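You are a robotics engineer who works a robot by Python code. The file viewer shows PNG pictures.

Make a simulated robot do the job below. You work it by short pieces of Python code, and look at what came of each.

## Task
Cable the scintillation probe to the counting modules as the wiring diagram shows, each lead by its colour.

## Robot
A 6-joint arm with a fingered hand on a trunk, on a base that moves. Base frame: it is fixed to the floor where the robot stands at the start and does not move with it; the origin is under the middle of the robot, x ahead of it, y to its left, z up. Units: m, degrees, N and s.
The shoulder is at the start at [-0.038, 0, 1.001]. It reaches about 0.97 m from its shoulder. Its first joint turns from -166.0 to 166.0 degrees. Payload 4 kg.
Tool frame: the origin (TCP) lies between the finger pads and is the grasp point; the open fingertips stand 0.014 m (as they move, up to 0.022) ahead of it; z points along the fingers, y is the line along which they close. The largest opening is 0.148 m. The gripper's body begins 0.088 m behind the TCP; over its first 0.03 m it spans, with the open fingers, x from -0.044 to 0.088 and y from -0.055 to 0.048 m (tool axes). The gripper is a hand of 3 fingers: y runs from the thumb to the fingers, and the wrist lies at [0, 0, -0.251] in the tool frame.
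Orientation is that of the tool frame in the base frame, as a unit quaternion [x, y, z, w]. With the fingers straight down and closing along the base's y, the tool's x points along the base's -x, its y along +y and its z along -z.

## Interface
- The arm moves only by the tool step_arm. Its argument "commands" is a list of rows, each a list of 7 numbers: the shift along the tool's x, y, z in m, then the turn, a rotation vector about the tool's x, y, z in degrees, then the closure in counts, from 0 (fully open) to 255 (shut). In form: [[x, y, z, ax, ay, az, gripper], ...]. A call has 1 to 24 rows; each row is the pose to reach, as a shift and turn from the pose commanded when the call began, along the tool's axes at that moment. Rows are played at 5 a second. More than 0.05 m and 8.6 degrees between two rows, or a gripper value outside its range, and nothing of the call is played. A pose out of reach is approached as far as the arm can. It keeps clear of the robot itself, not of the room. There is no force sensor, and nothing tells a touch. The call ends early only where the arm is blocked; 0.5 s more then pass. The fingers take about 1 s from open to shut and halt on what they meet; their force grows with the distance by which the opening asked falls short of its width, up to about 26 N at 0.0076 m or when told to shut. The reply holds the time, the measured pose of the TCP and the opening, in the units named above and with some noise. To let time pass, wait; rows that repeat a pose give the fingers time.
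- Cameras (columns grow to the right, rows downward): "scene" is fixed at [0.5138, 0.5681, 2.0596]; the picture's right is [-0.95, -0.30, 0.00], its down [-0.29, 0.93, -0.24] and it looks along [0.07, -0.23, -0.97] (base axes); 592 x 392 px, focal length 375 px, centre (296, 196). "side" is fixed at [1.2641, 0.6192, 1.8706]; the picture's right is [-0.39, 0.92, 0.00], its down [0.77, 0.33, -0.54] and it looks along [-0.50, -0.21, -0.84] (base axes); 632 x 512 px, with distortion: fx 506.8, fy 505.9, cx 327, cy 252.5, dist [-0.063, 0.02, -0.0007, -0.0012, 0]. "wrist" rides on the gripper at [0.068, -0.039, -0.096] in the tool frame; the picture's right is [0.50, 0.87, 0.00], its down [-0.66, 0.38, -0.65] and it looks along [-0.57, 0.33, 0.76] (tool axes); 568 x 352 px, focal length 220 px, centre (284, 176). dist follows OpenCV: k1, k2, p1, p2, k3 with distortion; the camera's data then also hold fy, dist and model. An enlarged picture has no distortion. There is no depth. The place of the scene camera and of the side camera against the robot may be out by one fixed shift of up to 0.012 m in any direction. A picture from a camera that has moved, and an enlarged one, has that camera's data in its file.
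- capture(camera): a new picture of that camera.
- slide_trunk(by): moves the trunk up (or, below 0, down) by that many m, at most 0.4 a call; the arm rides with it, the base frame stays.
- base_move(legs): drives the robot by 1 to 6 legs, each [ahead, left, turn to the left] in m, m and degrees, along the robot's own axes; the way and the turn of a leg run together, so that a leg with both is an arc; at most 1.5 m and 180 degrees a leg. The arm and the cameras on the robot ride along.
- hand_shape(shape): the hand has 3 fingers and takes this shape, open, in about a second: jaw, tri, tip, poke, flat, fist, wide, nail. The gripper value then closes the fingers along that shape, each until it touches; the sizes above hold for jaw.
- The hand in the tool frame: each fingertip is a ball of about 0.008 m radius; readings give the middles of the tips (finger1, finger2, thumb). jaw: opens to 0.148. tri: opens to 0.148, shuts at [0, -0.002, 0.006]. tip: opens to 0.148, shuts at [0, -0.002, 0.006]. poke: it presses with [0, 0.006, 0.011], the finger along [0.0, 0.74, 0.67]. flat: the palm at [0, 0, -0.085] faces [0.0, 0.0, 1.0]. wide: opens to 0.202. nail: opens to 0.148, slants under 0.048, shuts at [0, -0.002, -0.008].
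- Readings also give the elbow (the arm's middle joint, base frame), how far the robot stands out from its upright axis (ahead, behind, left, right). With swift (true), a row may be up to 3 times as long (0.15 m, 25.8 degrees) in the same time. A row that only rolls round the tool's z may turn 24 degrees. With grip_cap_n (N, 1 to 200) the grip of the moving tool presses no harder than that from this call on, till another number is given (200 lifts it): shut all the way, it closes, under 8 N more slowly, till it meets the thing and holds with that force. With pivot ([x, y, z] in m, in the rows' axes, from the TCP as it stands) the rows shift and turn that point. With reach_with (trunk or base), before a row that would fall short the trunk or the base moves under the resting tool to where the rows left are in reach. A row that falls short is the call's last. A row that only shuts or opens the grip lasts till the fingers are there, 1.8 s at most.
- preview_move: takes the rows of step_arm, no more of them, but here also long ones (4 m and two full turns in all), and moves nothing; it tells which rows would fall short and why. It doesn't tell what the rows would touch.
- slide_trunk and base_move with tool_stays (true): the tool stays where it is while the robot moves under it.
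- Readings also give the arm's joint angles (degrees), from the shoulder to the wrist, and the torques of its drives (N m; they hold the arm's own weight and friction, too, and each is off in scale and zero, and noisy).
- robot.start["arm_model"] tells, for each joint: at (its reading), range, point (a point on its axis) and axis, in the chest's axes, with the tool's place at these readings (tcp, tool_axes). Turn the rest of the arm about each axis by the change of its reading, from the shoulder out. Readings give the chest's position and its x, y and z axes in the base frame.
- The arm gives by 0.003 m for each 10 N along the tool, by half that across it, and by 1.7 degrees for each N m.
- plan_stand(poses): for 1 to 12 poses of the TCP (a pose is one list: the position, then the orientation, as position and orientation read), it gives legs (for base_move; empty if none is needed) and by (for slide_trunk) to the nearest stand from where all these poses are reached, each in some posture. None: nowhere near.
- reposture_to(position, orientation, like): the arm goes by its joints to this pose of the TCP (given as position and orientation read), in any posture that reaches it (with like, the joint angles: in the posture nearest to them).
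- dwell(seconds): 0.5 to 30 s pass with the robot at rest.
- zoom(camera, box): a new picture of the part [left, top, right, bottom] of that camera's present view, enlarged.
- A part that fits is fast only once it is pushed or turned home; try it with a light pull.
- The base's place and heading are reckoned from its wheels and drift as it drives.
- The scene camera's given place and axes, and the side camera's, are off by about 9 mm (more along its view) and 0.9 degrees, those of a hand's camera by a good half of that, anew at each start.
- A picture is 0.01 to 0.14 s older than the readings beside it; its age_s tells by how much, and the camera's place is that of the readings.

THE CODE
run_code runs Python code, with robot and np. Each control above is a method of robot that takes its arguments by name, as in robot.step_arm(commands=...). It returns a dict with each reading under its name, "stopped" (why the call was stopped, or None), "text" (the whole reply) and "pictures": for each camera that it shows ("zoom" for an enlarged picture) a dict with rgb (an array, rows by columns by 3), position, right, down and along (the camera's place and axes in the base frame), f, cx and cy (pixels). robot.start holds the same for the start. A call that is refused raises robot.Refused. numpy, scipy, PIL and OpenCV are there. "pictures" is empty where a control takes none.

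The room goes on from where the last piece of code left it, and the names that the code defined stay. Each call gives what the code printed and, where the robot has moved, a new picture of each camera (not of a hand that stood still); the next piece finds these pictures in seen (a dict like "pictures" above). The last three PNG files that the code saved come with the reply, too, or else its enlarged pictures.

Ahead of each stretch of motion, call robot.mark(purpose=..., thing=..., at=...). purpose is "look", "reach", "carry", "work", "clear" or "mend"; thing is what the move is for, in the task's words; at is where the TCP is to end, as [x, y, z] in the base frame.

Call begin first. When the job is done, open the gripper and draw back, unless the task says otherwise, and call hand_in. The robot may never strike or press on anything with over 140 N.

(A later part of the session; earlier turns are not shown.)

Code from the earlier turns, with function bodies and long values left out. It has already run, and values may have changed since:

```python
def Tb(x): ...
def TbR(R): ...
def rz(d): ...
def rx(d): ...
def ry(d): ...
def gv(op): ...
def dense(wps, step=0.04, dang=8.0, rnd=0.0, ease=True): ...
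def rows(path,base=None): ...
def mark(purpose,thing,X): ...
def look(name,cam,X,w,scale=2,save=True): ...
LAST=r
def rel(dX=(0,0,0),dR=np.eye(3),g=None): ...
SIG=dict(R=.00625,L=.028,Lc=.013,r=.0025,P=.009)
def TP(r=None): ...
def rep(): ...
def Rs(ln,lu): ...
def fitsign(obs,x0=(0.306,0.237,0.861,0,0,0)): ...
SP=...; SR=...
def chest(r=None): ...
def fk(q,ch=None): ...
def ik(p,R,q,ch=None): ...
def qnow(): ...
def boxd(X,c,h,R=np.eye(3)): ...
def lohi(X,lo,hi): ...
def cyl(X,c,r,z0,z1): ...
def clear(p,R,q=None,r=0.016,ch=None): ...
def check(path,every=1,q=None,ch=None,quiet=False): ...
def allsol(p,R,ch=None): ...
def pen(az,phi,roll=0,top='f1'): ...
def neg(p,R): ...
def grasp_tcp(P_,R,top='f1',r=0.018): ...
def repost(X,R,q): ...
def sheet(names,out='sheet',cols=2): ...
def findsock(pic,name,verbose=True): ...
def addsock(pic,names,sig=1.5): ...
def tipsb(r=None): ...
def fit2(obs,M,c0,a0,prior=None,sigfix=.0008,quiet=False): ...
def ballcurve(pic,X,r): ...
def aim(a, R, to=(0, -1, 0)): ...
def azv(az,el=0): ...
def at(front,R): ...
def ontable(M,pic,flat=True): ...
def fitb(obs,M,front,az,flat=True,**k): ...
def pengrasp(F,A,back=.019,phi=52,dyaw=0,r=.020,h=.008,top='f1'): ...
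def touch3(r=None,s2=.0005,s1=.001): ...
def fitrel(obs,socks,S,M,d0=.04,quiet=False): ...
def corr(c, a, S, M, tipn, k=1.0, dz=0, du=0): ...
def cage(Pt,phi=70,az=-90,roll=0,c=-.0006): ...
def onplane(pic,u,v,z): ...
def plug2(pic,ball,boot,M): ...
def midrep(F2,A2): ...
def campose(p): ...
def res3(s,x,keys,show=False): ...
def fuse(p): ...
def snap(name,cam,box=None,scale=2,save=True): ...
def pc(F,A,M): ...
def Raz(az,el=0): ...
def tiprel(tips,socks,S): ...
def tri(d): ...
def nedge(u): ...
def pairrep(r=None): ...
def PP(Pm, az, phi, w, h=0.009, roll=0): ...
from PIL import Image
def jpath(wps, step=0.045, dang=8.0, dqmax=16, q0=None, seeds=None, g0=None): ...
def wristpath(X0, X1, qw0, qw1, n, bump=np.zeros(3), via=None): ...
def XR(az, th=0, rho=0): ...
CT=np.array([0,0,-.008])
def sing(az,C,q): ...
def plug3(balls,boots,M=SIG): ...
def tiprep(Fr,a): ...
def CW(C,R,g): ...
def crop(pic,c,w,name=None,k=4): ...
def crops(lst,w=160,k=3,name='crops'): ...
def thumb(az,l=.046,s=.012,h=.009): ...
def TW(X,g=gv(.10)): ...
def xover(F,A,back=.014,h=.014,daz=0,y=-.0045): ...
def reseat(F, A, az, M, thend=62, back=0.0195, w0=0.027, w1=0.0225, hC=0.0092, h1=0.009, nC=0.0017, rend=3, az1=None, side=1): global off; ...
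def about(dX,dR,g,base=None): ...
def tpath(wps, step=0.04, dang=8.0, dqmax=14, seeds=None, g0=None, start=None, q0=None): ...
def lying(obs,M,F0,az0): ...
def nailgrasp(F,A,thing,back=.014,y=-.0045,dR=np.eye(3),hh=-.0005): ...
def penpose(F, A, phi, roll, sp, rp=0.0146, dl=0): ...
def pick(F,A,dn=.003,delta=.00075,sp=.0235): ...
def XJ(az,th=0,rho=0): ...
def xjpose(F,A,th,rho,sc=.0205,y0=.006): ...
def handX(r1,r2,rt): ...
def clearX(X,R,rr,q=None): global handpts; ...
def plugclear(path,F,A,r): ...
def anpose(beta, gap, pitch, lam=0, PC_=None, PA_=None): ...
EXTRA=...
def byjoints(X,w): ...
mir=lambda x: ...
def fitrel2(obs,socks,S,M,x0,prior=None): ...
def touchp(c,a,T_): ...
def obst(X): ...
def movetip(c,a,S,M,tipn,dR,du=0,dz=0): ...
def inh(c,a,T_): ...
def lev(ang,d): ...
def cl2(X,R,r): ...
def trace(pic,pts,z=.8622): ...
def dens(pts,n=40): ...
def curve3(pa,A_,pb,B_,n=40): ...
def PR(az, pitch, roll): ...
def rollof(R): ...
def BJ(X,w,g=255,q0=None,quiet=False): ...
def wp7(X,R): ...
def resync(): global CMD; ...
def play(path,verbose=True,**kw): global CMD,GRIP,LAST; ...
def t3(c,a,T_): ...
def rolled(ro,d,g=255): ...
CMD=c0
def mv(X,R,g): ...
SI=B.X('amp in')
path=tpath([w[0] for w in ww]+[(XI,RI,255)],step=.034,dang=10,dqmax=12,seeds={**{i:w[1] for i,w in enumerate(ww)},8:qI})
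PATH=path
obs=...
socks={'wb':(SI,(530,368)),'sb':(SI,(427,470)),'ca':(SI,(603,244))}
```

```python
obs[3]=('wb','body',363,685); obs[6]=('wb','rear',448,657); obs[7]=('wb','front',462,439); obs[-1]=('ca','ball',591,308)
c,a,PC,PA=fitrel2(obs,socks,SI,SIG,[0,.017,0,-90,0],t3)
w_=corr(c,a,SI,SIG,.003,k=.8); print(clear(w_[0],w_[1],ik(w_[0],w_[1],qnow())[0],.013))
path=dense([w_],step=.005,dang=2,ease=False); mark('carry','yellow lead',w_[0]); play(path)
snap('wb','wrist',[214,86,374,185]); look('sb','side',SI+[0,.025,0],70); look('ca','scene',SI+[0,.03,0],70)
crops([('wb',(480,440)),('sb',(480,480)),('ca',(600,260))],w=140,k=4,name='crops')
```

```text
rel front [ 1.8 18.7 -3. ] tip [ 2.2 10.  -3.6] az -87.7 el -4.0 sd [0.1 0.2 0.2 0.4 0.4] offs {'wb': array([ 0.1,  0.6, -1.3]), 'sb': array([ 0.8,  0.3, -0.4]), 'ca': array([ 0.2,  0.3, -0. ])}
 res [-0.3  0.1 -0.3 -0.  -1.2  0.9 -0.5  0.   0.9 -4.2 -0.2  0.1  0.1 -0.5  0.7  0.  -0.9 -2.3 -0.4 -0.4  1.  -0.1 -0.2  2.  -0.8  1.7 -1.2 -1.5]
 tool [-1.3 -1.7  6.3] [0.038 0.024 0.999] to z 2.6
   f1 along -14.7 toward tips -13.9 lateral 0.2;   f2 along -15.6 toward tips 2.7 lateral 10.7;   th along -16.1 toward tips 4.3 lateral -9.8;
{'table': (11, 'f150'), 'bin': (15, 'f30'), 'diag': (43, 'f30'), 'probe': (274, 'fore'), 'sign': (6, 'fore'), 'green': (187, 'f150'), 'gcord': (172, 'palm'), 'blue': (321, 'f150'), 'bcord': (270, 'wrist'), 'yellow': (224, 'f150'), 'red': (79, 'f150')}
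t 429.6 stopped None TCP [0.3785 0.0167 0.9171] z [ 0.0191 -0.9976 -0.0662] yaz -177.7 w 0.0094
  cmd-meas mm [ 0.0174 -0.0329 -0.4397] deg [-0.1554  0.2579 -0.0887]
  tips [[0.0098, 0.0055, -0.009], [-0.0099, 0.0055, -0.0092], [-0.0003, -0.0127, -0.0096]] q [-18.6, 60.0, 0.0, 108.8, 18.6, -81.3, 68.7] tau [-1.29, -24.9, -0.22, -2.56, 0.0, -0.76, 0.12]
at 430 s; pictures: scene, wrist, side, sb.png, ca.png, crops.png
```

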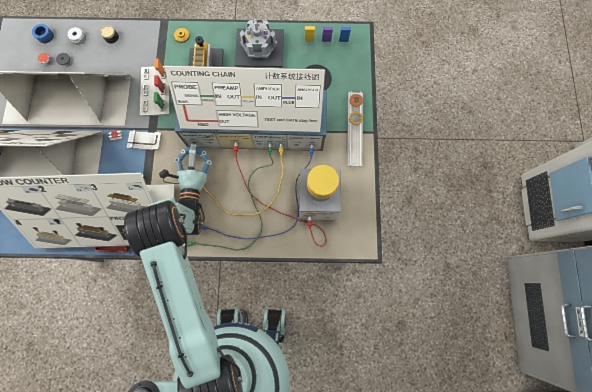

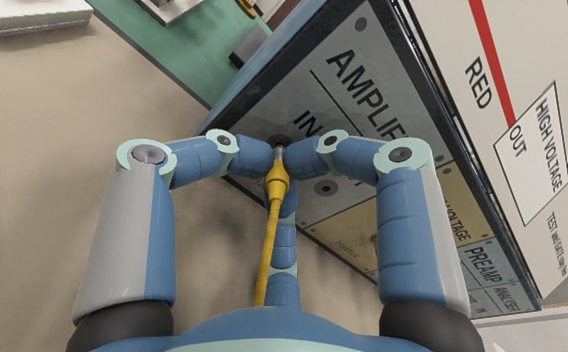

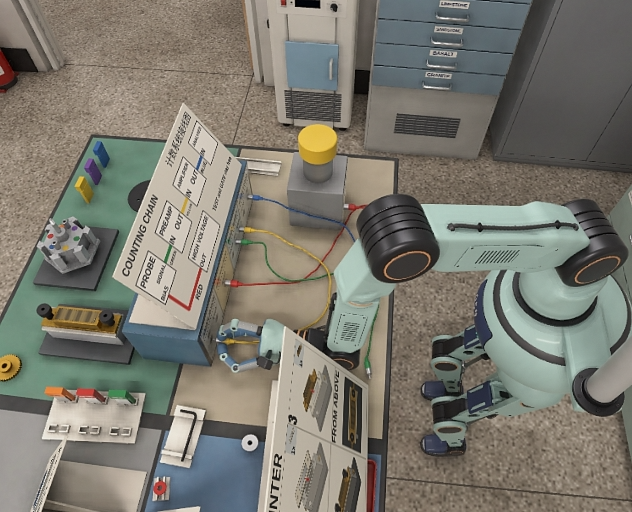

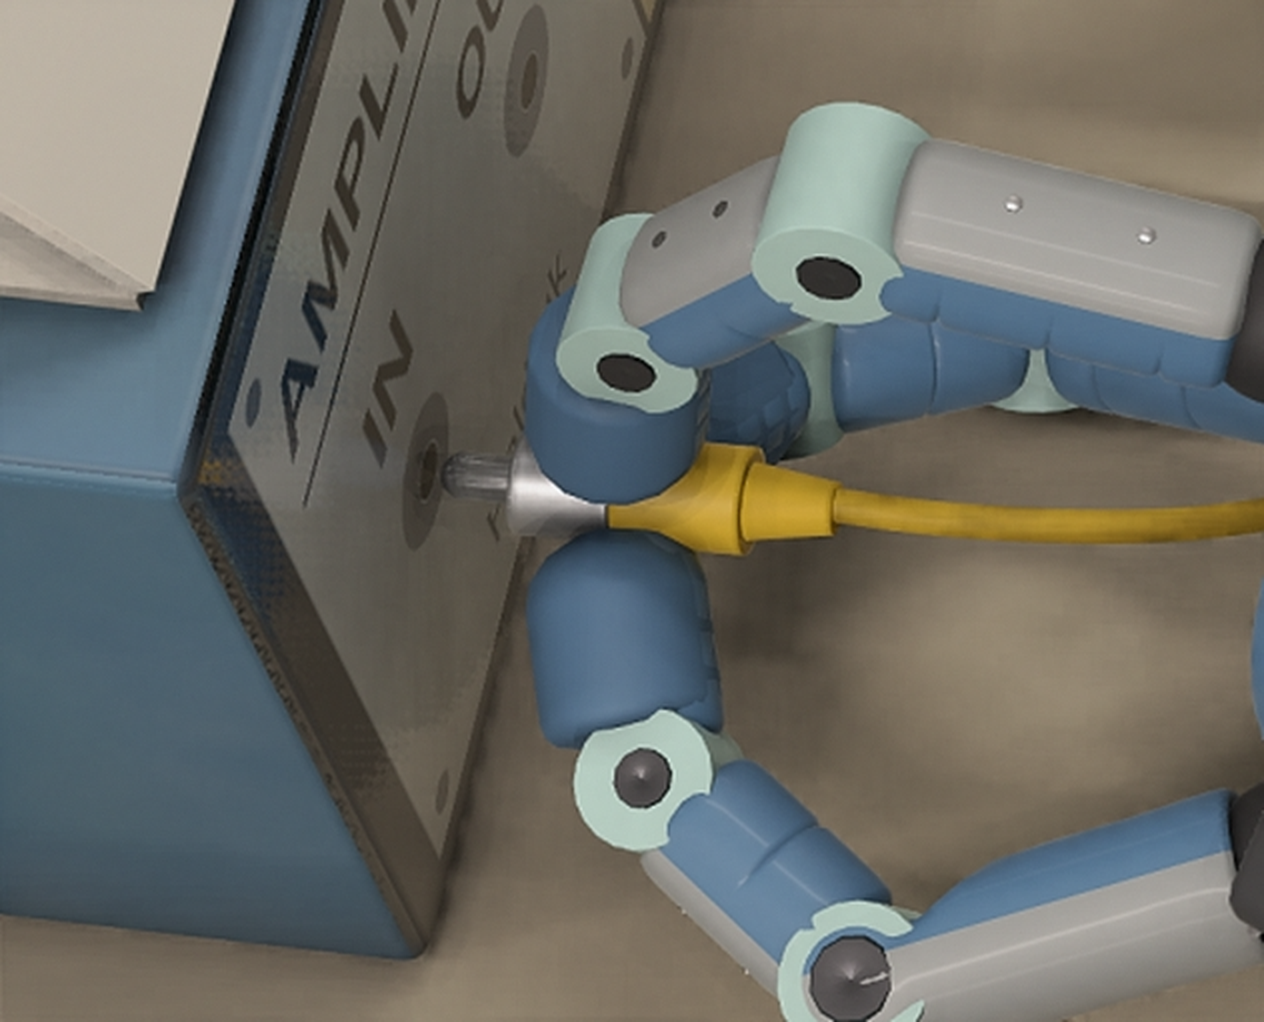

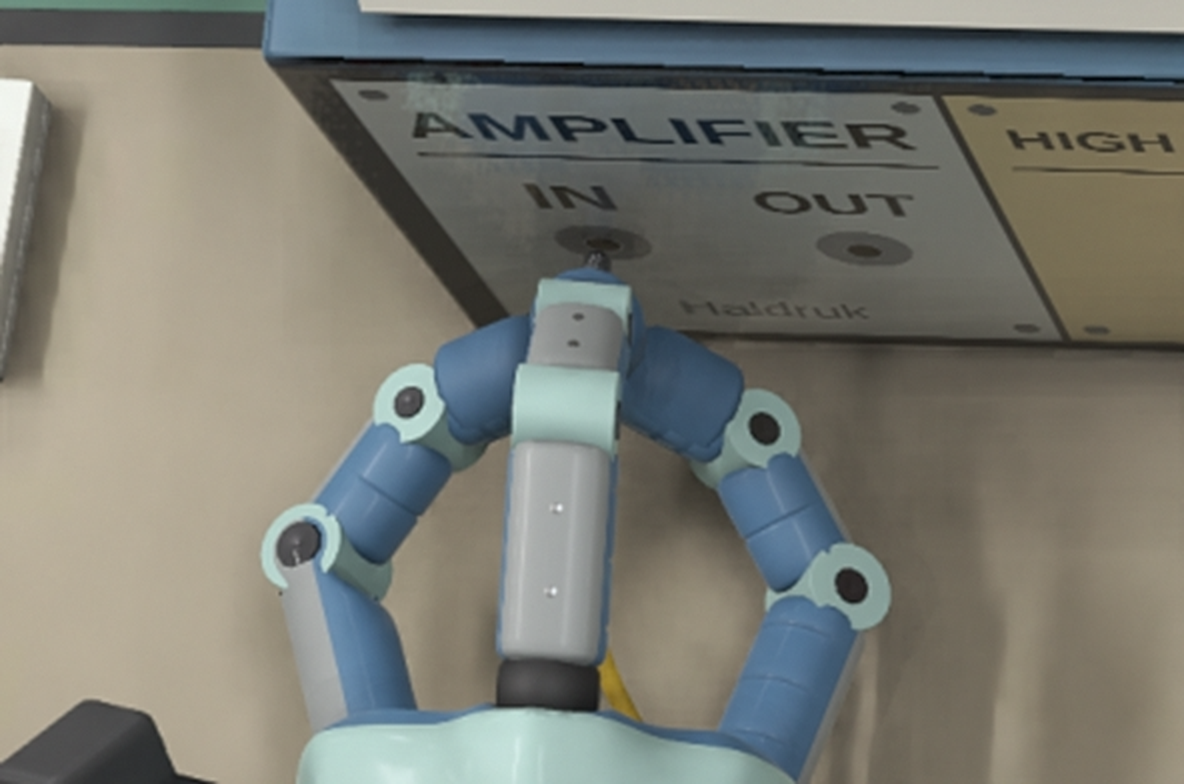

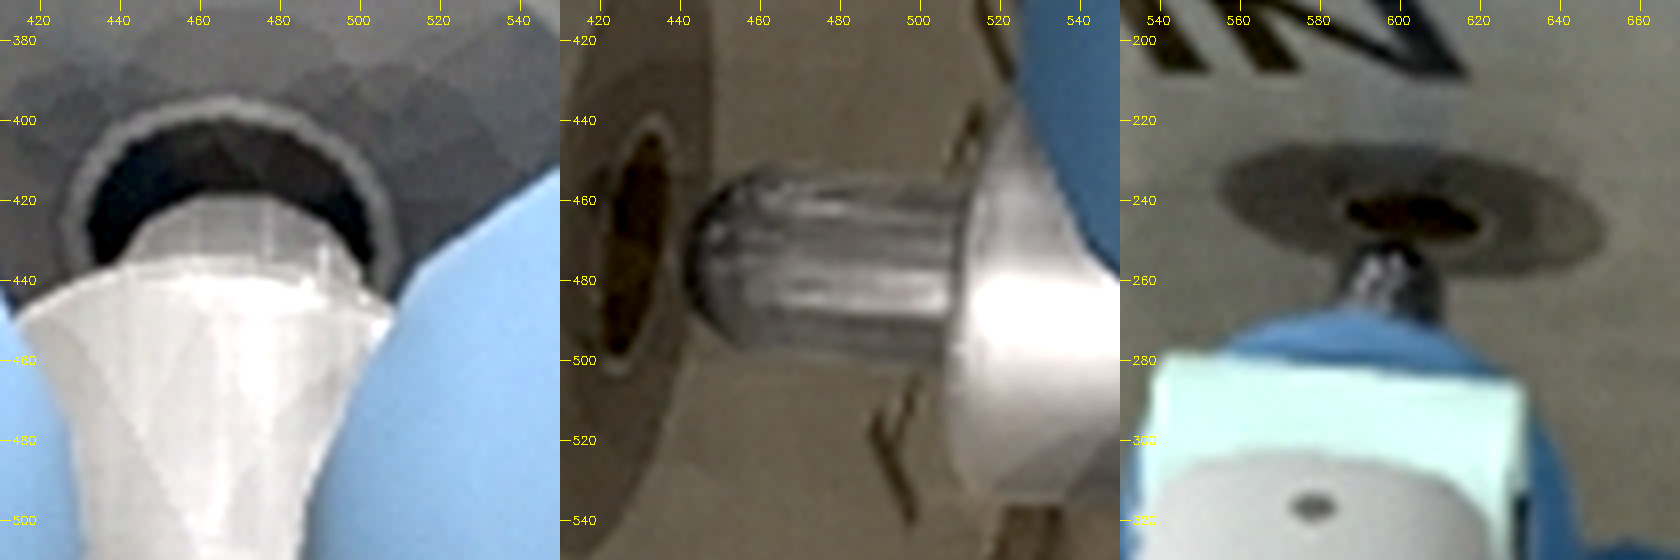

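```python
x=tiprel({'wb':(471,448),'sb':(463,475.5),'ca':(598.5,262)},{'wb':(468,430),'sb':(428,470.5),'ca':(603,244)},SI)
if np.hypot(x[0],x[2])<.0013:
    t0=np.array(LAST['joint torques']); p,R=TP(); gap=x[1]-.0025+SIG['P']; print('gap',gap)
    mark('work','yellow lead',p+[0,-gap,0])
    path=[rel([-x[0],-dn,-x[2]]) for dn in np.array([.003,.006,.0095,.013,gap+.0055,gap+.008])]
    play(path,grip_cap_n=18); print(np.array(LAST['joint torques'])-t0)
    snap('wb','wrist',[214,86,374,185]); look('sb','side',SI+[0,.025,0],70)
```

```text
ball rel [0.4 4.2 1. ] sd [0.6 0.8 1.1]
gap 0.010518076078135322
t 431.1 stopped None TCP [0.3794 0.0039 0.9159] z [ 0.0219 -0.9979 -0.0606] yaz -177.6 w 0.0095
  cmd-meas mm [-1.2527 -5.6949 -0.2735] deg [ 0.1635  0.2173 -0.2552]
  tips [[0.0092, 0.0039, -0.0097], [-0.0099, 0.0055, -0.0092], [-0.0003, -0.0127, -0.0096]] q [-17.9, 61.0, 0.0, 106.0, 18.0, -79.8, 68.2] tau [1.22, -27.77, -0.32, -5.96, -0.06, -0.77, 0.05]
[ 2.51 -2.87 -0.1  -3.4  -0.06 -0.01 -0.07]
at 431 s; pictures: scene, wrist, side, wb.png, sb.png
```

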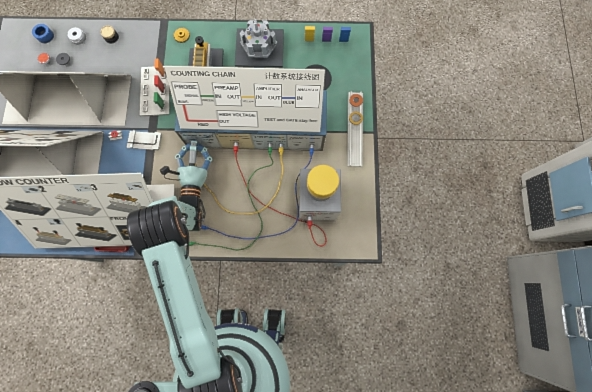

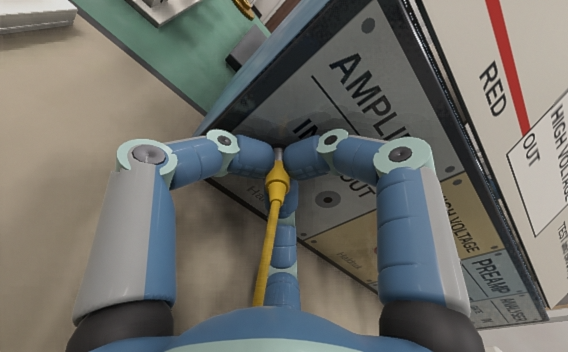

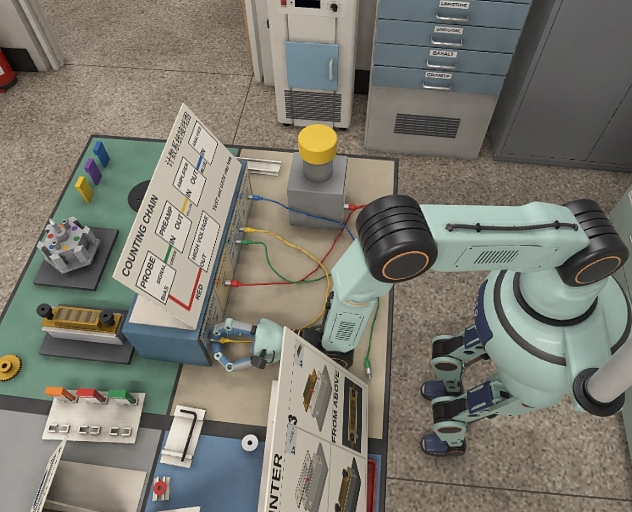

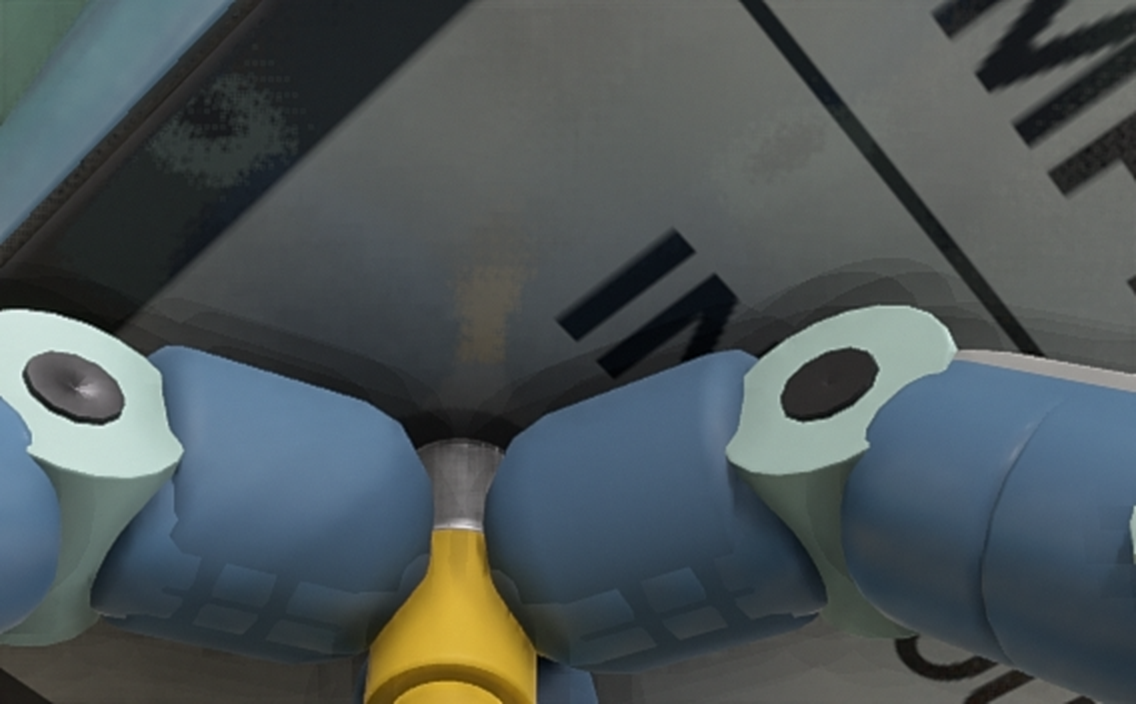

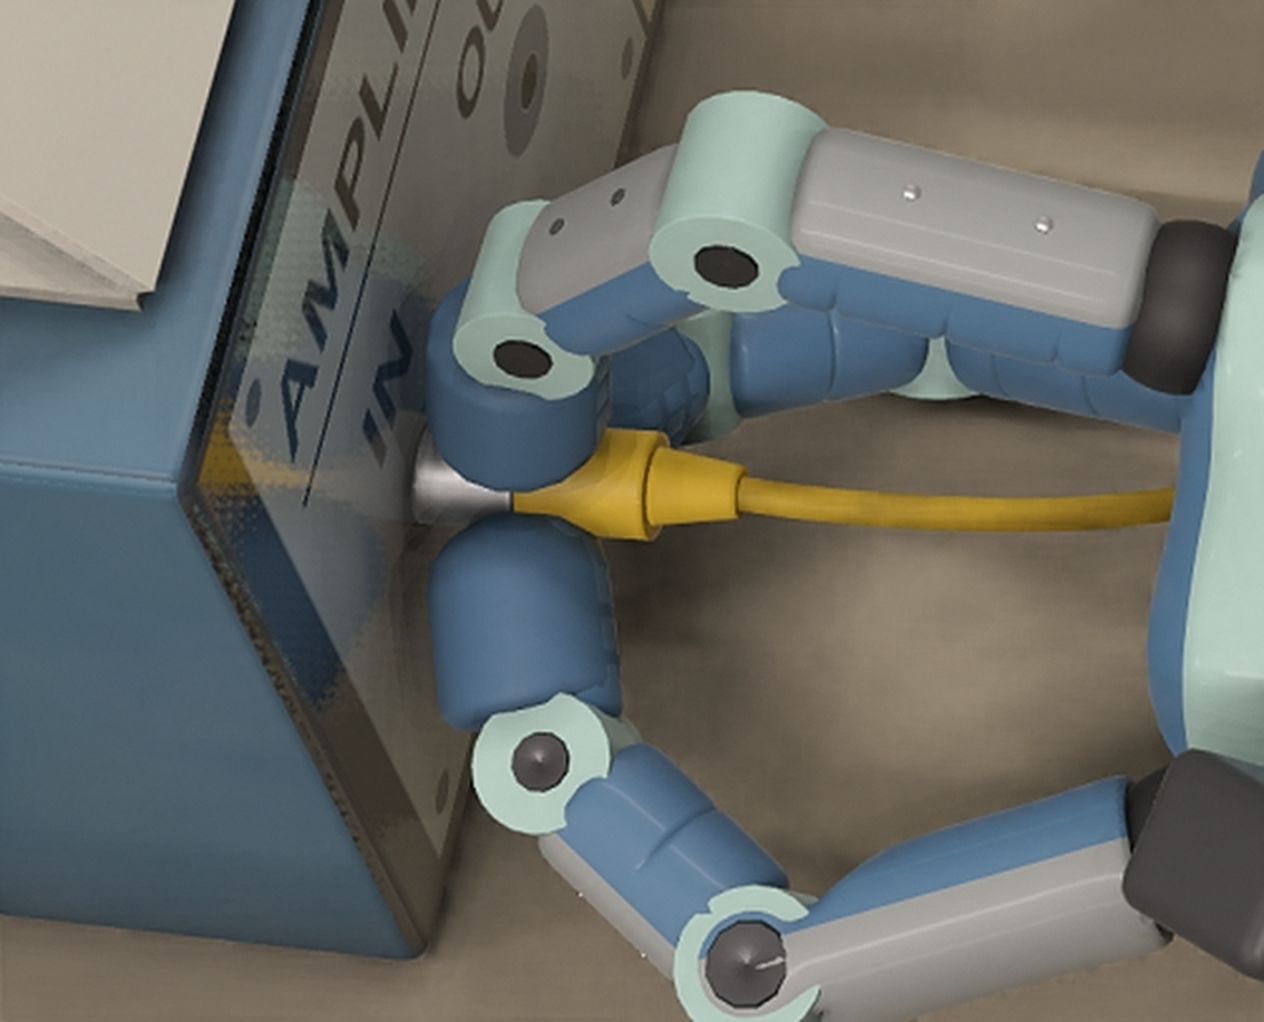

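```python
p,R=TP(); mark('work','yellow lead',p+[0,.002,0])
play([rel([.0005,.005,0]),rel([.001,.0098,0])]); print(np.array(LAST['joint torques'])-t0)
look('sb','side',SI+[0,.025,0],70)
```

```text
t 431.8 stopped None TCP [0.3788 0.0065 0.9168] z [ 0.0159 -0.9981 -0.06  ] yaz -178.0 w 0.0083
  cmd-meas mm [ 0.3009  1.5217 -1.1735] deg [0.1998 0.0869 0.079 ]
  tips [[0.009, 0.0046, -0.0086], [-0.0101, 0.0059, -0.0099], [0.0006, -0.0114, -0.0091]] q [-18.2, 60.7, 0.0, 106.7, 18.3, -80.2, 68.2] tau [-3.26, -25.68, -0.26, -2.18, -0.31, -0.97, 0.09]
[-1.97 -0.78 -0.04  0.38 -0.31 -0.21 -0.03]
at 432 s; pictures: scene, wrist, side, sb.png
```

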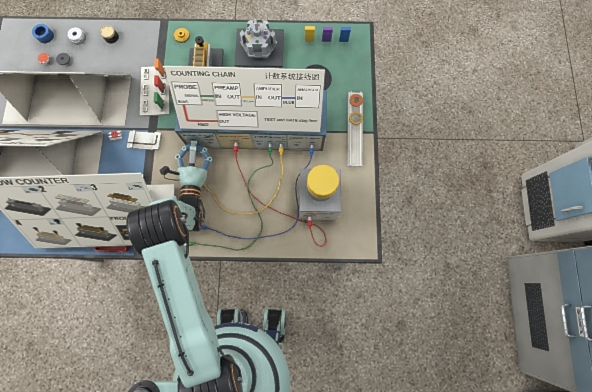

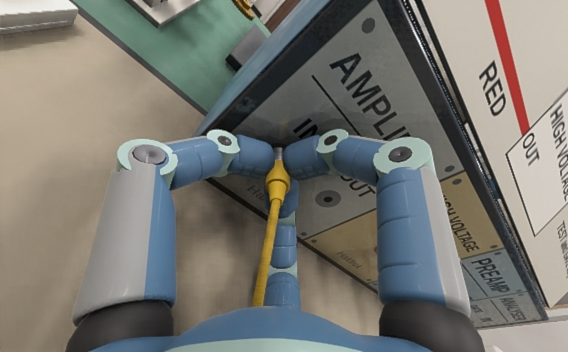

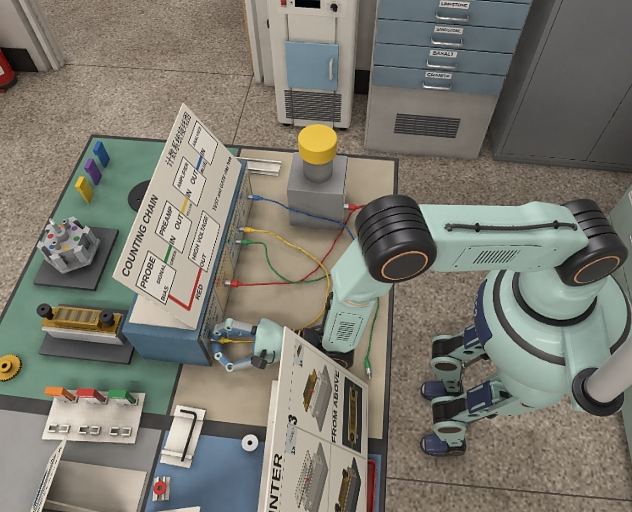

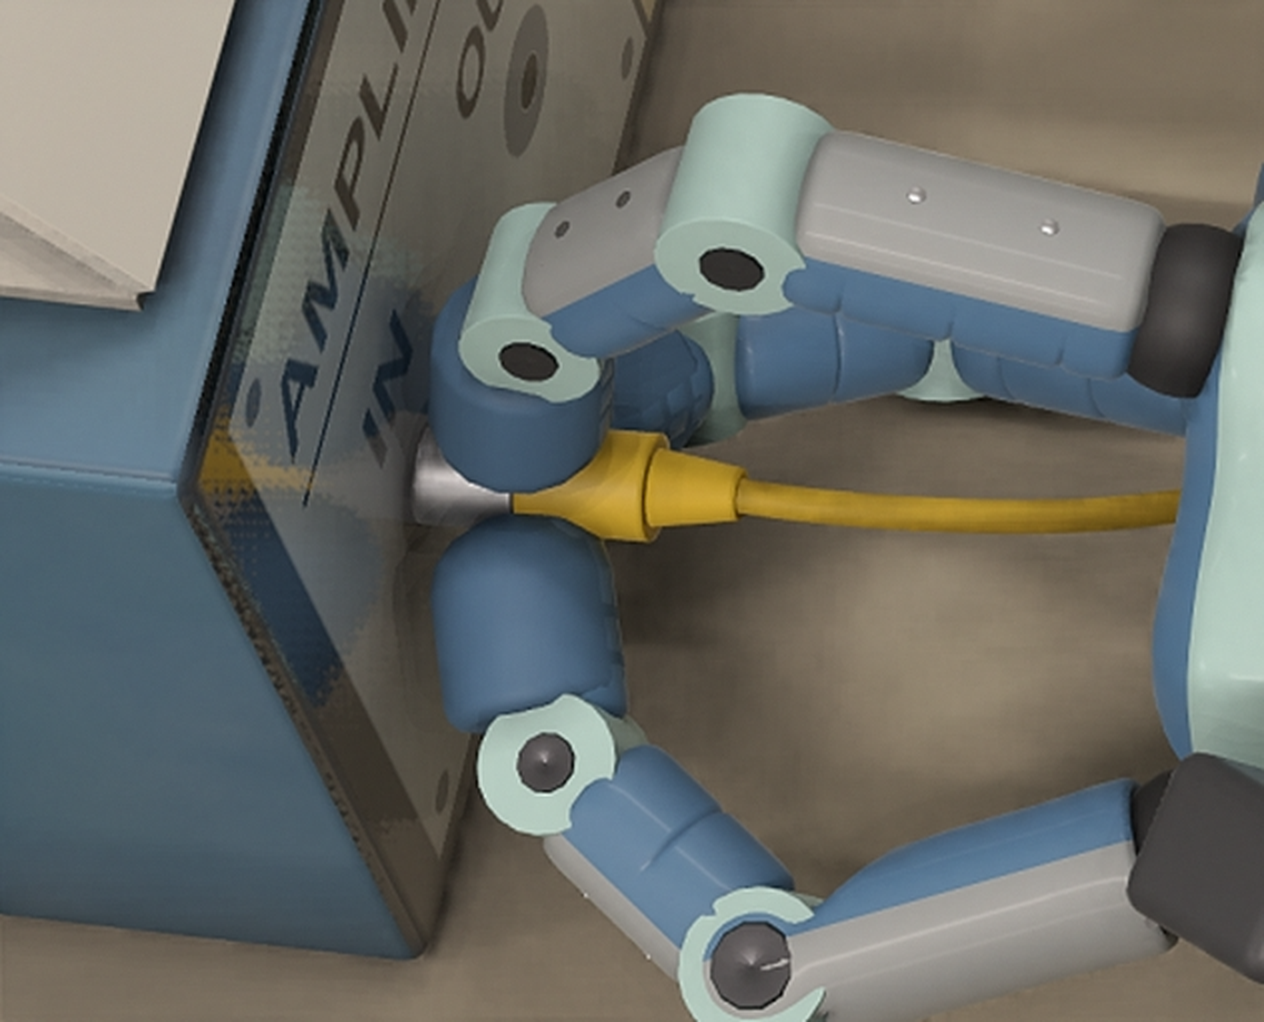

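```python
FG,AG=plug2('s2',(944,657),(906,430),SIG); azG=np.degrees(np.arctan2(AG[1],AG[0]))
cor=SP+SR@[-.209,0,0]; print(cor, onplane('s2',930,745,cor[2]), SP+SR@[-.209,-.148,.264])
for back in (.014,.018):
  for daz in (0,10,20):
    for th,rho in ((0,0),(6,0),(0,-6),(6,-6)):
        R_=XR(azG+daz,th,rho); C_=FG-AG*back-XR(azG+daz)@[0,-.0045,0]; C_[2]=.8682; X_=C_-R_@CT
        print(back,daz,th,rho,[clear(X_+[0,0,dz],R_,None,r_)['sign'] for dz,r_ in ((0,.023),(.014,.023),(0,.015))])
for k in range(6):
    R_=XR(azG)@rz(60*k); X_=FG-AG*.014-XR(azG)@[0,-.0045*(1-2*(k%2)),0]; X_[2]=.86
    q_,e=ik(X_,R_,np.array([-25,30,125,0,20,0.])); print(k,q_.round(0),clear(X_,R_,q_,.023)['sign'])
```

```text
front [0.4004 0.3279 0.8662] az 13.0 len 43.6
[0.4293 0.3252 0.8881] [0.4306 0.3267 0.8881] [0.4397 0.1761 1.1513]
0.014 0 0 0 [(-13, 'f30'), (-11, 'f30'), (-13, 'f30')]
0.014 0 6 0 [(-11, 'f30'), (-13, 'f30'), (-10, 'f30')]
0.014 0 0 -6 [(-10, 'f30'), (-12, 'f30'), (-11, 'f30')]
0.014 0 6 -6 [(-12, 'f30'), (-10, 'f30'), (-12, 'f30')]
0.014 10 0 0 [(-13, 'f30'), (-12, 'f30'), (-13, 'f30')]
0.014 10 6 0 [(-14, 'f30'), (-14, 'f30'), (-14, 'f30')]
0.014 10 0 -6 [(-10, 'f30'), (-13, 'f30'), (-10, 'f30')]
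0.014 10 6 -6 [(-11, 'f30'), (-13, 'f30'), (-12, 'f30')]
0.014 20 0 0 [(-13, 'f30'), (-13, 'f30'), (-13, 'f30')]
0.014 20 6 0 [(-13, 'f30'), (-14, 'f30'), (-13, 'f30')]
0.014 20 0 -6 [(-13, 'f30'), (-13, 'f30'), (-13, 'f30')]
0.014 20 6 -6 [(-13, 'f30'), (-11, 'f30'), (-13, 'f30')]
0.018 0 0 0 [(-12, 'f30'), (-11, 'f30'), (-12, 'f30')]
0.018 0 6 0 [(-11, 'f30'), (-13, 'f30'), (-8, 'f30')]
0.018 0 0 -6 [(-10, 'f30'), (-12, 'f30'), (-10, 'f30')]
0.018 0 6 -6 [(-11, 'f30'), (-10, 'f30'), (-8, 'f30')]
0.018 10 0 0 [(-12, 'f30'), (-11, 'f30'), (-13, 'f30')]
0.018 10 6 0 [(-13, 'f30'), (-13, 'f30'), (-13, 'f30')]
0.018 10 0 -6 [(-11, 'f30'), (-13, 'f30'), (-10, 'f30')]
0.018 10 6 -6 [(-11, 'f30'), (-13, 'f30'), (-11, 'f30')]
0.018 20 0 0 [(-14, 'f30'), (-13, 'f30'), (-14, 'f30')]
0.018 20 6 0 [(-13, 'f30'), (-14, 'f30'), (-13, 'f30')]
0.018 20 0 -6 [(-14, 'f30'), (-14, 'f30'), (-14, 'f30')]
0.018 20 6 -6 [(-13, 'f30'), (-12, 'f30'), (-12, 'f30')]
0 [-24.  31. 128.  -8.  16.  20.] (-13, 'f30')
1 [-24.  31. 129.  -9.  15.  81.] (-6, 'cam')
2 [-24.  31. 128.  -8.  16. 140.] (-13, 'f270')
3 [ -24.   31.  129.   -9.   15. -159.] (12, 'palm')
4 [ -24.   31.  128.   -8.   16. -100.] (-13, 'f150')
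5 [-24.  31. 129.  -9.  15. -39.] (12, 'palm')
at 432 s; pictures: none, as the robot has not moved
```

```python
def XM(az,th=0,rho=0):
    # mirrored cross grasp: f1 in front and thumb behind on the plug's left, f2 on its right
    return rz(az)@rx(-rho)@ry(-th)@rz(-az)@XR(az)@rz(-60)
def left(A): l=np.cross([0,0,1.],A); return l/np.linalg.norm(l)
def mover(F,A,back=.015,h=.014,y=.0045):
    X=F-A*back+left(A)*y; X[2]=.86+h; return X,XM(np.degrees(np.arctan2(A[1],A[0])))
def nosing(path,lim=2.8,q=None):
    q=qnow() if q is None else q; out=[]
    for w in path:
        q2,e=ik(w[0],w[1],q)
        if abs(q2[4])<lim: continue
        out.append(w); q=q2
    return out
XG,RG=mover(FG,AG); print(XG,(RG@np.array([[.866,.5,0],[-.866,.5,0],[0,-1,0],[.866,-.5,0]]).T).T.round(2))
qG,e=ik(XG,RG,np.array([-24,31,129,-9,15,-39.])); print(qG,clear(XG,RG,qG,.023))
EXTRA['yfar']=(np.array([SI+[0,n_,0] for n_ in np.arange(.004,.036,.004)]),.0063)
g=gv(.03); p,R=TP(); Xc,Rc=Tb(CMD[0]),TbR(CMD[1]); X0=Xc+[0,-.001,.001]
first=[(X0,Rc,g),(X0,Rc,g)]
w1_=(X0+[-.001,.012,.03],rz(1)@rx(0)@Rc,g)
ww=[BJ([.355,.06,.99],[12,-62,62],g),BJ([.32,.17,1.0],[4,-26,28],g),BJ([.33,.275,.975],[-3,2,-12],g),BJ(XG+[-.018,.004,.04],[-8,13,-35],g)]
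path=first+tpath([w1_]+[w[0] for w in ww]+[(XG,RG,g)],step=.033,dang=10,dqmax=11,seeds={**{i+1:w[1] for i,w in enumerate(ww)},5:qG},start=(X0,Rc),g0=g)
path=nosing(path); check(path,every=2); pv=robot.preview_move(commands=rows(path[:24])); print(pv['text'][:300])
```

```text
[0.3848 0.3289 0.874 ] [[ 0.73  0.68  0.  ]
 [ 0.22 -0.97  0.  ]
 [-0.96  0.29  0.  ]
 [-0.22  0.97  0.  ]]
[-24.2463  28.2919 129.4515  -7.9825  17.1911 -40.2351] {'table': (14, 'f30'), 'bin': (257, 'f150'), 'diag': (277, 'f150'), 'probe': (296, 'f270'), 'sign': (17, 'palm'), 'green': (335, 'f150'), 'gcord': (198, 'f270'), 'blue': (429, 'f270'), 'bcord': (275, 'f270'), 'yellow': (367, 'palm'), 'red': (256, 'f150')}
[0.355 0.06  0.99 ] [-15.  38. 126.  12. -62.  62.] [-85.  18.  -6.]
[0.32 0.17 1.  ] [-10.  16. 138.   4. -26.  28.] [-80.  44.  29.]
[0.33  0.275 0.975] [-14.   9. 140.  -3.   2. -12.] [-73.  67.  72.]
[0.3668 0.3329 0.914 ] [-22.  19. 137.  -8.  13. -35.] [-64.  84.  99.]
0 [0.379 0.007 0.917] [-18.  61. 107.  19. -80.  68.] dq 0 
2 [0.379 0.012 0.932] [-18.  58. 109.  18. -80.  68.] dq 2 
4 [0.363 0.045 0.982] [-16.  43. 122.  14. -69.  65.] dq 9 
6 [0.34  0.093 0.995] [-13.  30. 131.   9. -50.  54.] dq 9 
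8 [0.324 0.14  0.999] [-11.  21. 136.   6. -35.  38.] dq 8 
10 [0.32  0.183 1.   ] [-11.  14. 139.   3. -22.  23.] dq 7 
12 [0.323 0.222 0.993] [-11.  11. 140.   1. -11.   9.] dq 7 
14 [0.335 0.292 0.965] [-15.  10. 141.  -4.   5. -18.] dq 20 
16 [0.353 0.324 0.937] [-19.  14. 139.  -7.  10. -29.] dq 5 
18 [0.379 0.332 0.887] [-24.  25. 132.  -8.  16. -39.] dq 7 
19 [0.385 0.329 0.874] [-24.  28. 129.  -8.  17. -40.] dq 3 
rows 20 max dq 20 {'table': (6, 'f150', 0), 'bin': (5, 'f30', 0), 'diag': (23, 'f30', 2), 'probe': (207, 'f150', 9), 'sign': (6, 'fore', 0), 'green': (168, 'f150', 5), 'gcord': (145, 'f150', 6), 'blue': (284, 'f150', 7), 'bcord': (211, 'f150', 8), 'yellow': (203, 'f150', 5), 'red': (66, 'f150', 3), 'yfar': (5, 'tip', 2)}
would fall short: row 15, 16, 17, 18, 19, 20 (row 15: the arm can't take that pose from this posture; short by 0.027 m and 13.0 degrees; another posture of the arm reaches the last pose; with reach_with the robot looks for a place from which the rows are in reach)
fingertips at the last pose, as now
at 432 s; pictures: scene, wrist, side
```

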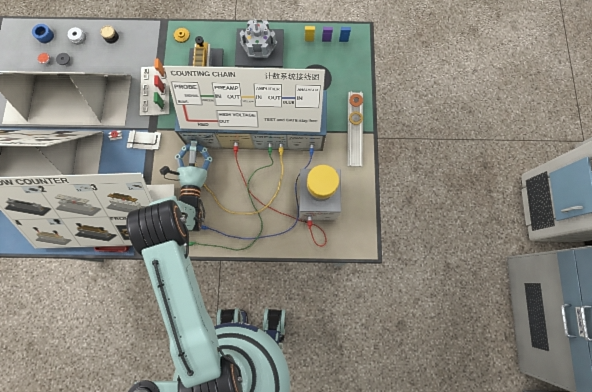

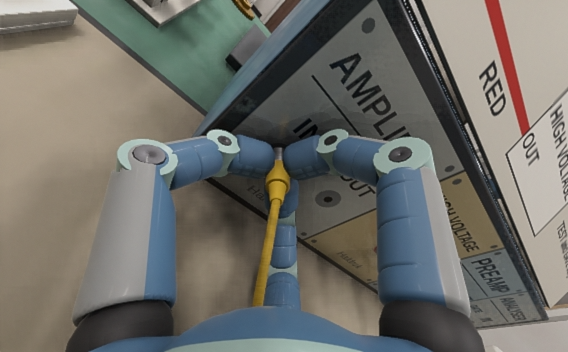

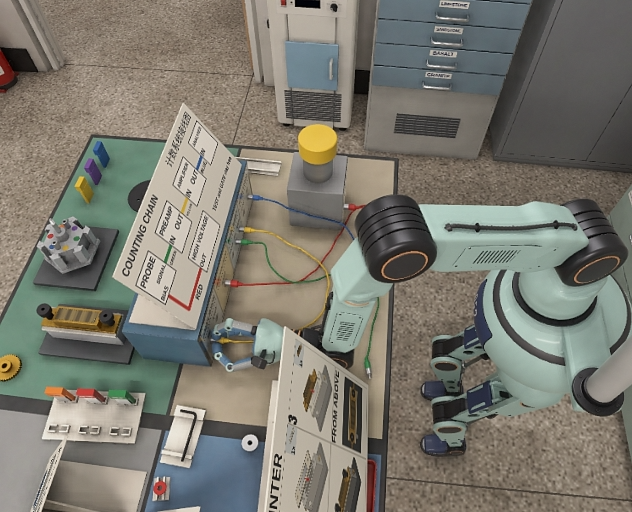

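```python
def cross(preW,A_,B_,postW,final,qf,start,g0,step=.033,dang=10,dq=11):
    # waypoints (pose,q) before and after; the wrist goes straight between A_ and B_ in two equal rows' halves
    a=tpath([w[0] for w in preW]+[A_[0]],step=step,dang=dang,dqmax=dq,seeds={i:w[1] for i,w in enumerate(preW+[A_])},start=start,g0=g0)
    b=tpath([w[0] for w in postW]+[final],step=step,dang=dang,dqmax=dq,seeds={**{i:w[1] for i,w in enumerate(postW)},len(postW):qf},start=B_[0][:2],q0=B_[1],g0=B_[0][2])
    return a+[B_[0]]+b
q1,_=ik(w1_[0],w1_[1],qnow())
pre=[(w1_,q1),BJ([.355,.06,.99],[12,-62,60],g,quiet=True),BJ([.32,.17,1.0],[2,-24,14],g,quiet=True)]
post=[BJ(XG+[-.018,.004,.04],[-7,13,-32],g,quiet=True)]
for j5 in (-3,0,-6,3):
    A_=BJ([.326,.252,.985],[j5,-3,-10],g,quiet=True); B_=BJ([.331,.277,.974],[j5,3,-10],g,quiet=True)
    path=first+cross(pre,A_,B_,post,(XG,RG,g),qG,(X0,Rc),g)
    pv=robot.preview_move(commands=rows(path[:24])); print(j5,len(path),pv['text'][:120])
    if 'every row' in pv['text']: break
check(path,every=2)
```

```text
-3 24 every row is in reach
fingertips at the last pose, as now bent (base frame): [[0.893, 0.587, 0.883], [0.895, 0.568, 0.88
0 [0.379 0.007 0.917] [-18.  61. 107.  19. -80.  68.] dq 0 
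2 [0.379 0.012 0.932] [-18.  58. 109.  18. -80.  68.] dq 2 
4 [0.364 0.045 0.981] [-16.  44. 122.  14. -70.  64.] dq 9 
6 [0.344 0.085 0.994] [-13.  31. 130.   9. -52.  51.] dq 7 
8 [0.33  0.12  0.998] [-11.  24. 134.   6. -40.  35.] dq 8 
10 [0.321 0.155 1.   ] [-10.  18. 137.   3. -29.  20.] dq 8 
12 [0.32  0.196 0.998] [-10.  13. 139.   0. -17.   6.] dq 7 
14 [0.324 0.241 0.988] [-12.  10. 140.  -2.  -5.  -7.] dq 6 
16 [0.331 0.277 0.974] [-14.   9. 140.  -3.   3. -10.] dq 6 
18 [0.342 0.304 0.957] [-17.  11. 141.  -5.   6. -18.] dq 5 
20 [0.359 0.33  0.929] [-20.  16. 139.  -6.  11. -28.] dq 5 
22 [0.38  0.331 0.886] [-24.  26. 132.  -8.  16. -38.] dq 6 
23 [0.385 0.329 0.874] [-24.  28. 129.  -8.  17. -40.] dq 3 
rows 24 max dq 10 {'table': (6, 'f150', 0), 'bin': (5, 'f30', 0), 'diag': (23, 'f30', 2), 'probe': (210, 'f150', 10), 'sign': (6, 'fore', 0), 'green': (167, 'f150', 5), 'gcord': (146, 'f150', 6), 'blue': (282, 'f150', 7), 'bcord': (213, 'f150', 9), 'yellow': (202, 'f150', 5), 'red': (66, 'f150', 3), 'yfar': (5, 'tip', 2)}
at 432 s; pictures: scene, wrist, side
```

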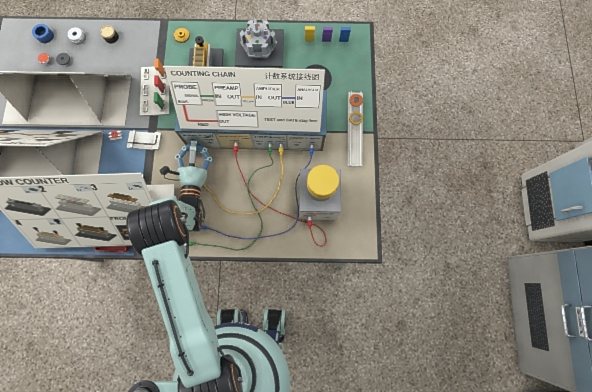

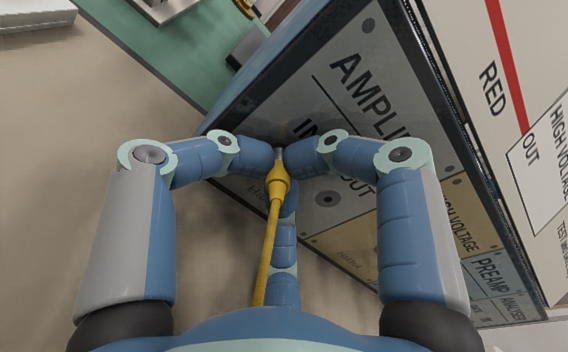

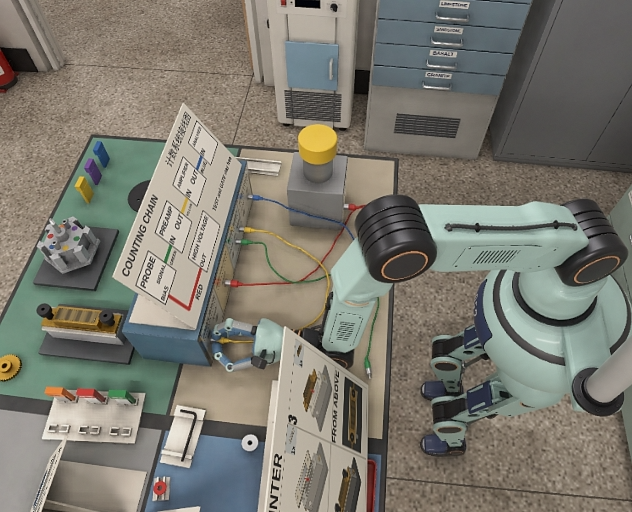

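```python
mark('clear','yellow lead',path[5][0]); play(path[:6],swift=True,verbose=False)
mark('reach','green lead',XG); play(path[6:],swift=True)
snap('w1','wrist',[184,60,404,196]); look('sb','side',SI+[0,.025,0],70)
```

```text
t 437.4 stopped None TCP [0.3851 0.3289 0.8742] z [ 0.0027 -0.0008 -1.    ] yaz -16.9 w 0.0295
  cmd-meas mm [-0.3037  0.0325 -0.2   ] deg [ 0.0479  0.1548 -0.1374]
  tips [[0.0194, 0.011, -0.0073], [-0.0206, 0.0108, -0.0083], [0.0009, -0.0231, -0.0077]] q [-24.1, 28.3, 0.0, 129.3, -7.2, 17.2, -41.2] tau [-1.79, -17.06, -0.22, -2.96, 0.04, 0.02, 0.03]
at 437 s; pictures: scene, wrist, side, w1.png, sb.png
```

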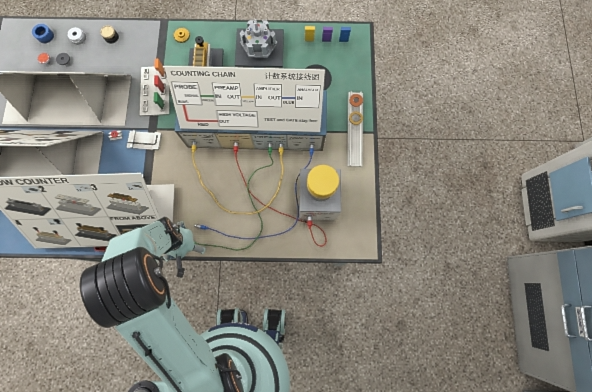

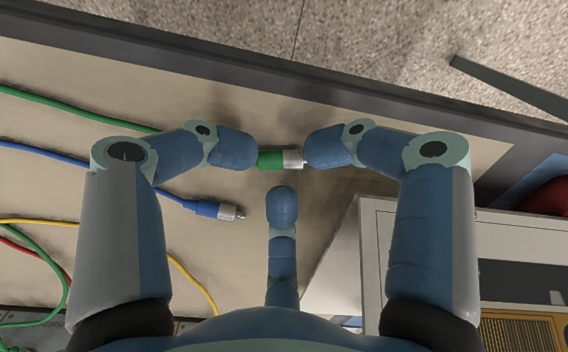

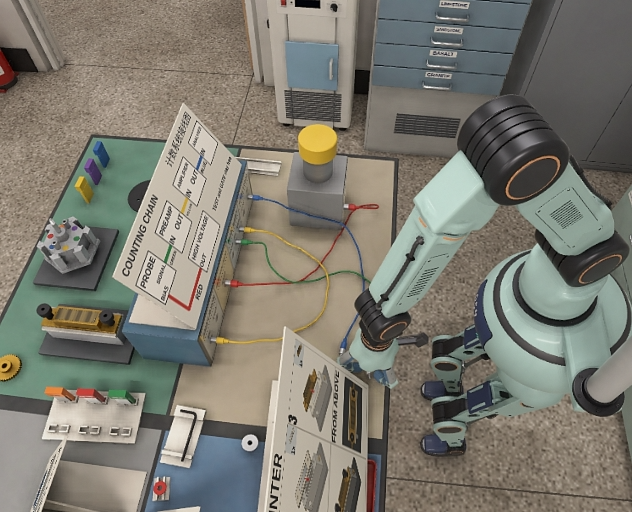

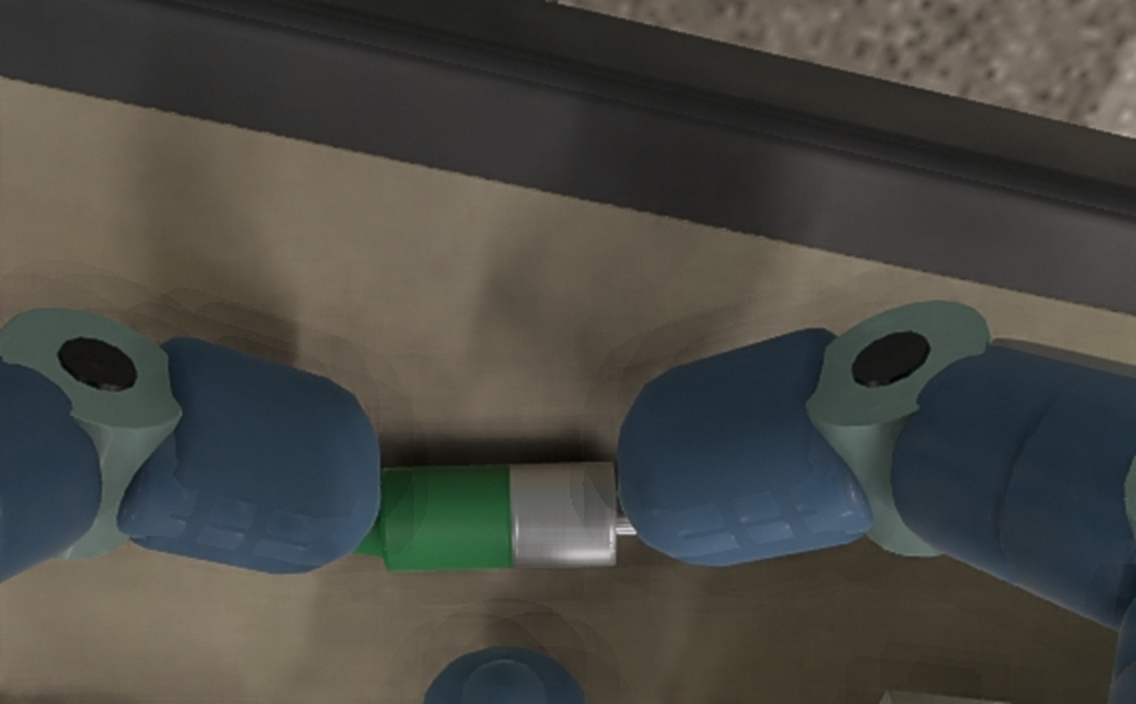

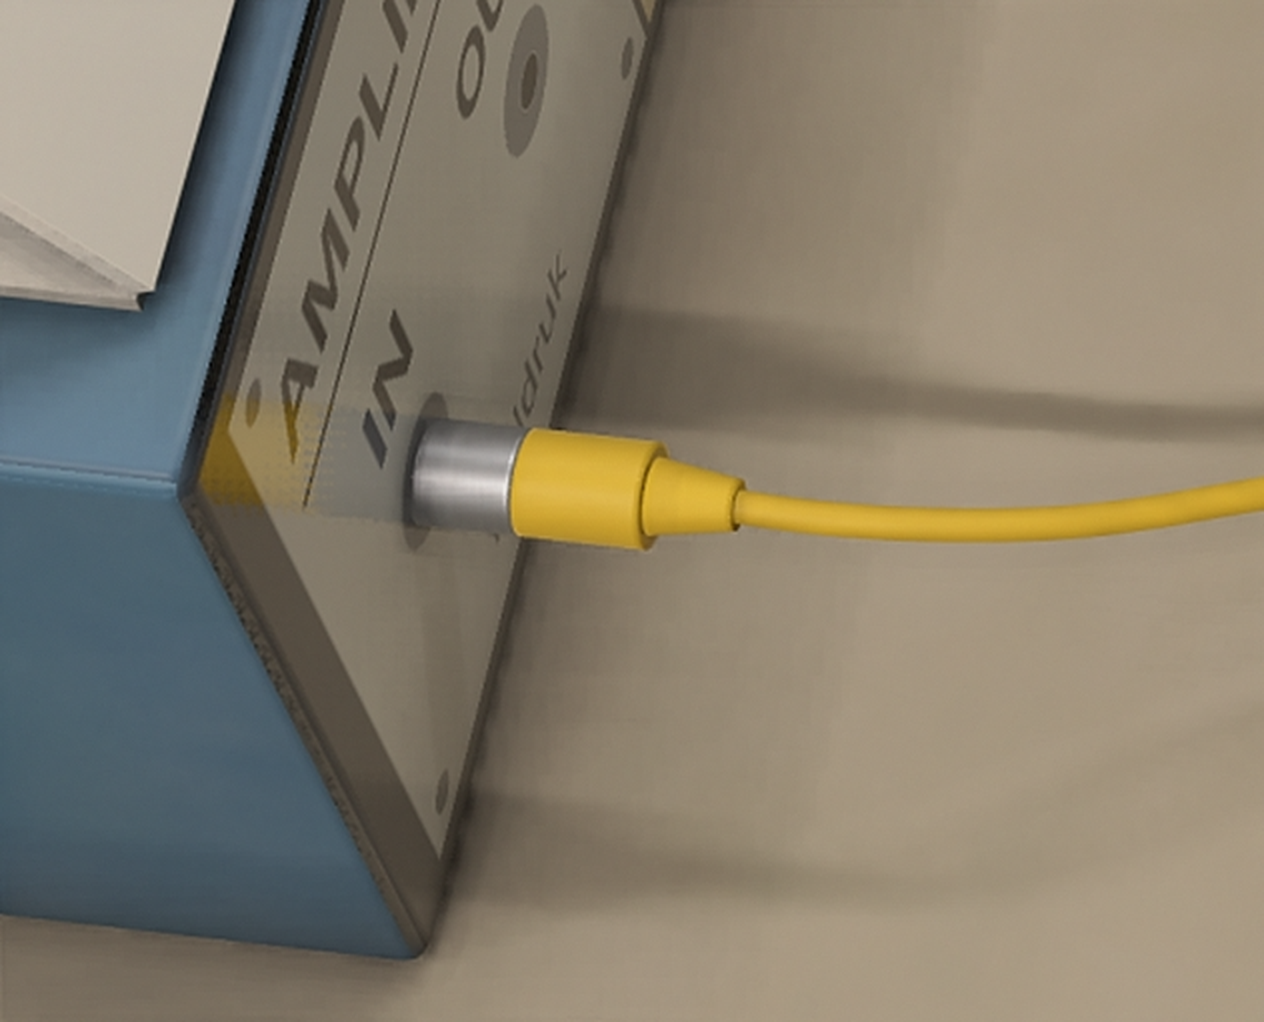

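```python
obs=[('w1','body',400,467.5),('w1','body',600,463),('w1','body',400,570),('w1','body',600,566),('w1','col',512,516),('w1','rear',384,518),('w1','front',615,515)]
F,A=lying(obs,SIG,FG,13); print(F-FG); tiprep(F,A); p,R=TP()
print('lateral (left +)',(p-F)@left(A),'back',(F-p)@A)
for uv in ((100,0),(700,118),(1100,205)): e_=onplane('w1',*uv,.86); print(e_,nedge(e_[0]))
```

```text
tool: front [ 3.3 13.3  8.4] axis [ 0.514  0.858 -0.002] | bench front [0.4003 0.3286 0.866 ] tip [0.4088 0.3307 0.866 ] az 14.0 el 0.3
 res [-0.6 -0.6 -0.8 -0.7  0.3 -2.5 -1.7 -0.8  0.5]
   f1 along 6.4 dist 21.7 height 15.6
   f2 along -14.4 dist 25.5 height 16.7
   th along -32.4 dist 23.2 height 16.1
[-0.0001  0.0007 -0.0002]
   f1 along 6.4 dist 21.7 angle 46
   f2 along -14.4 dist 25.5 angle 139
   th along -32.4 dist 23.2 angle 44
lateral (left +) 0.003986306207647391 back 0.013057876360266204
[0.3398 0.371  0.86  ] 0.37277496136896165
[0.3971 0.3728 0.86  ] 0.3731301333191608
[0.4402 0.3733 0.86  ] 0.3733973549158699
at 437 s; pictures: none, as the robot has not moved
```

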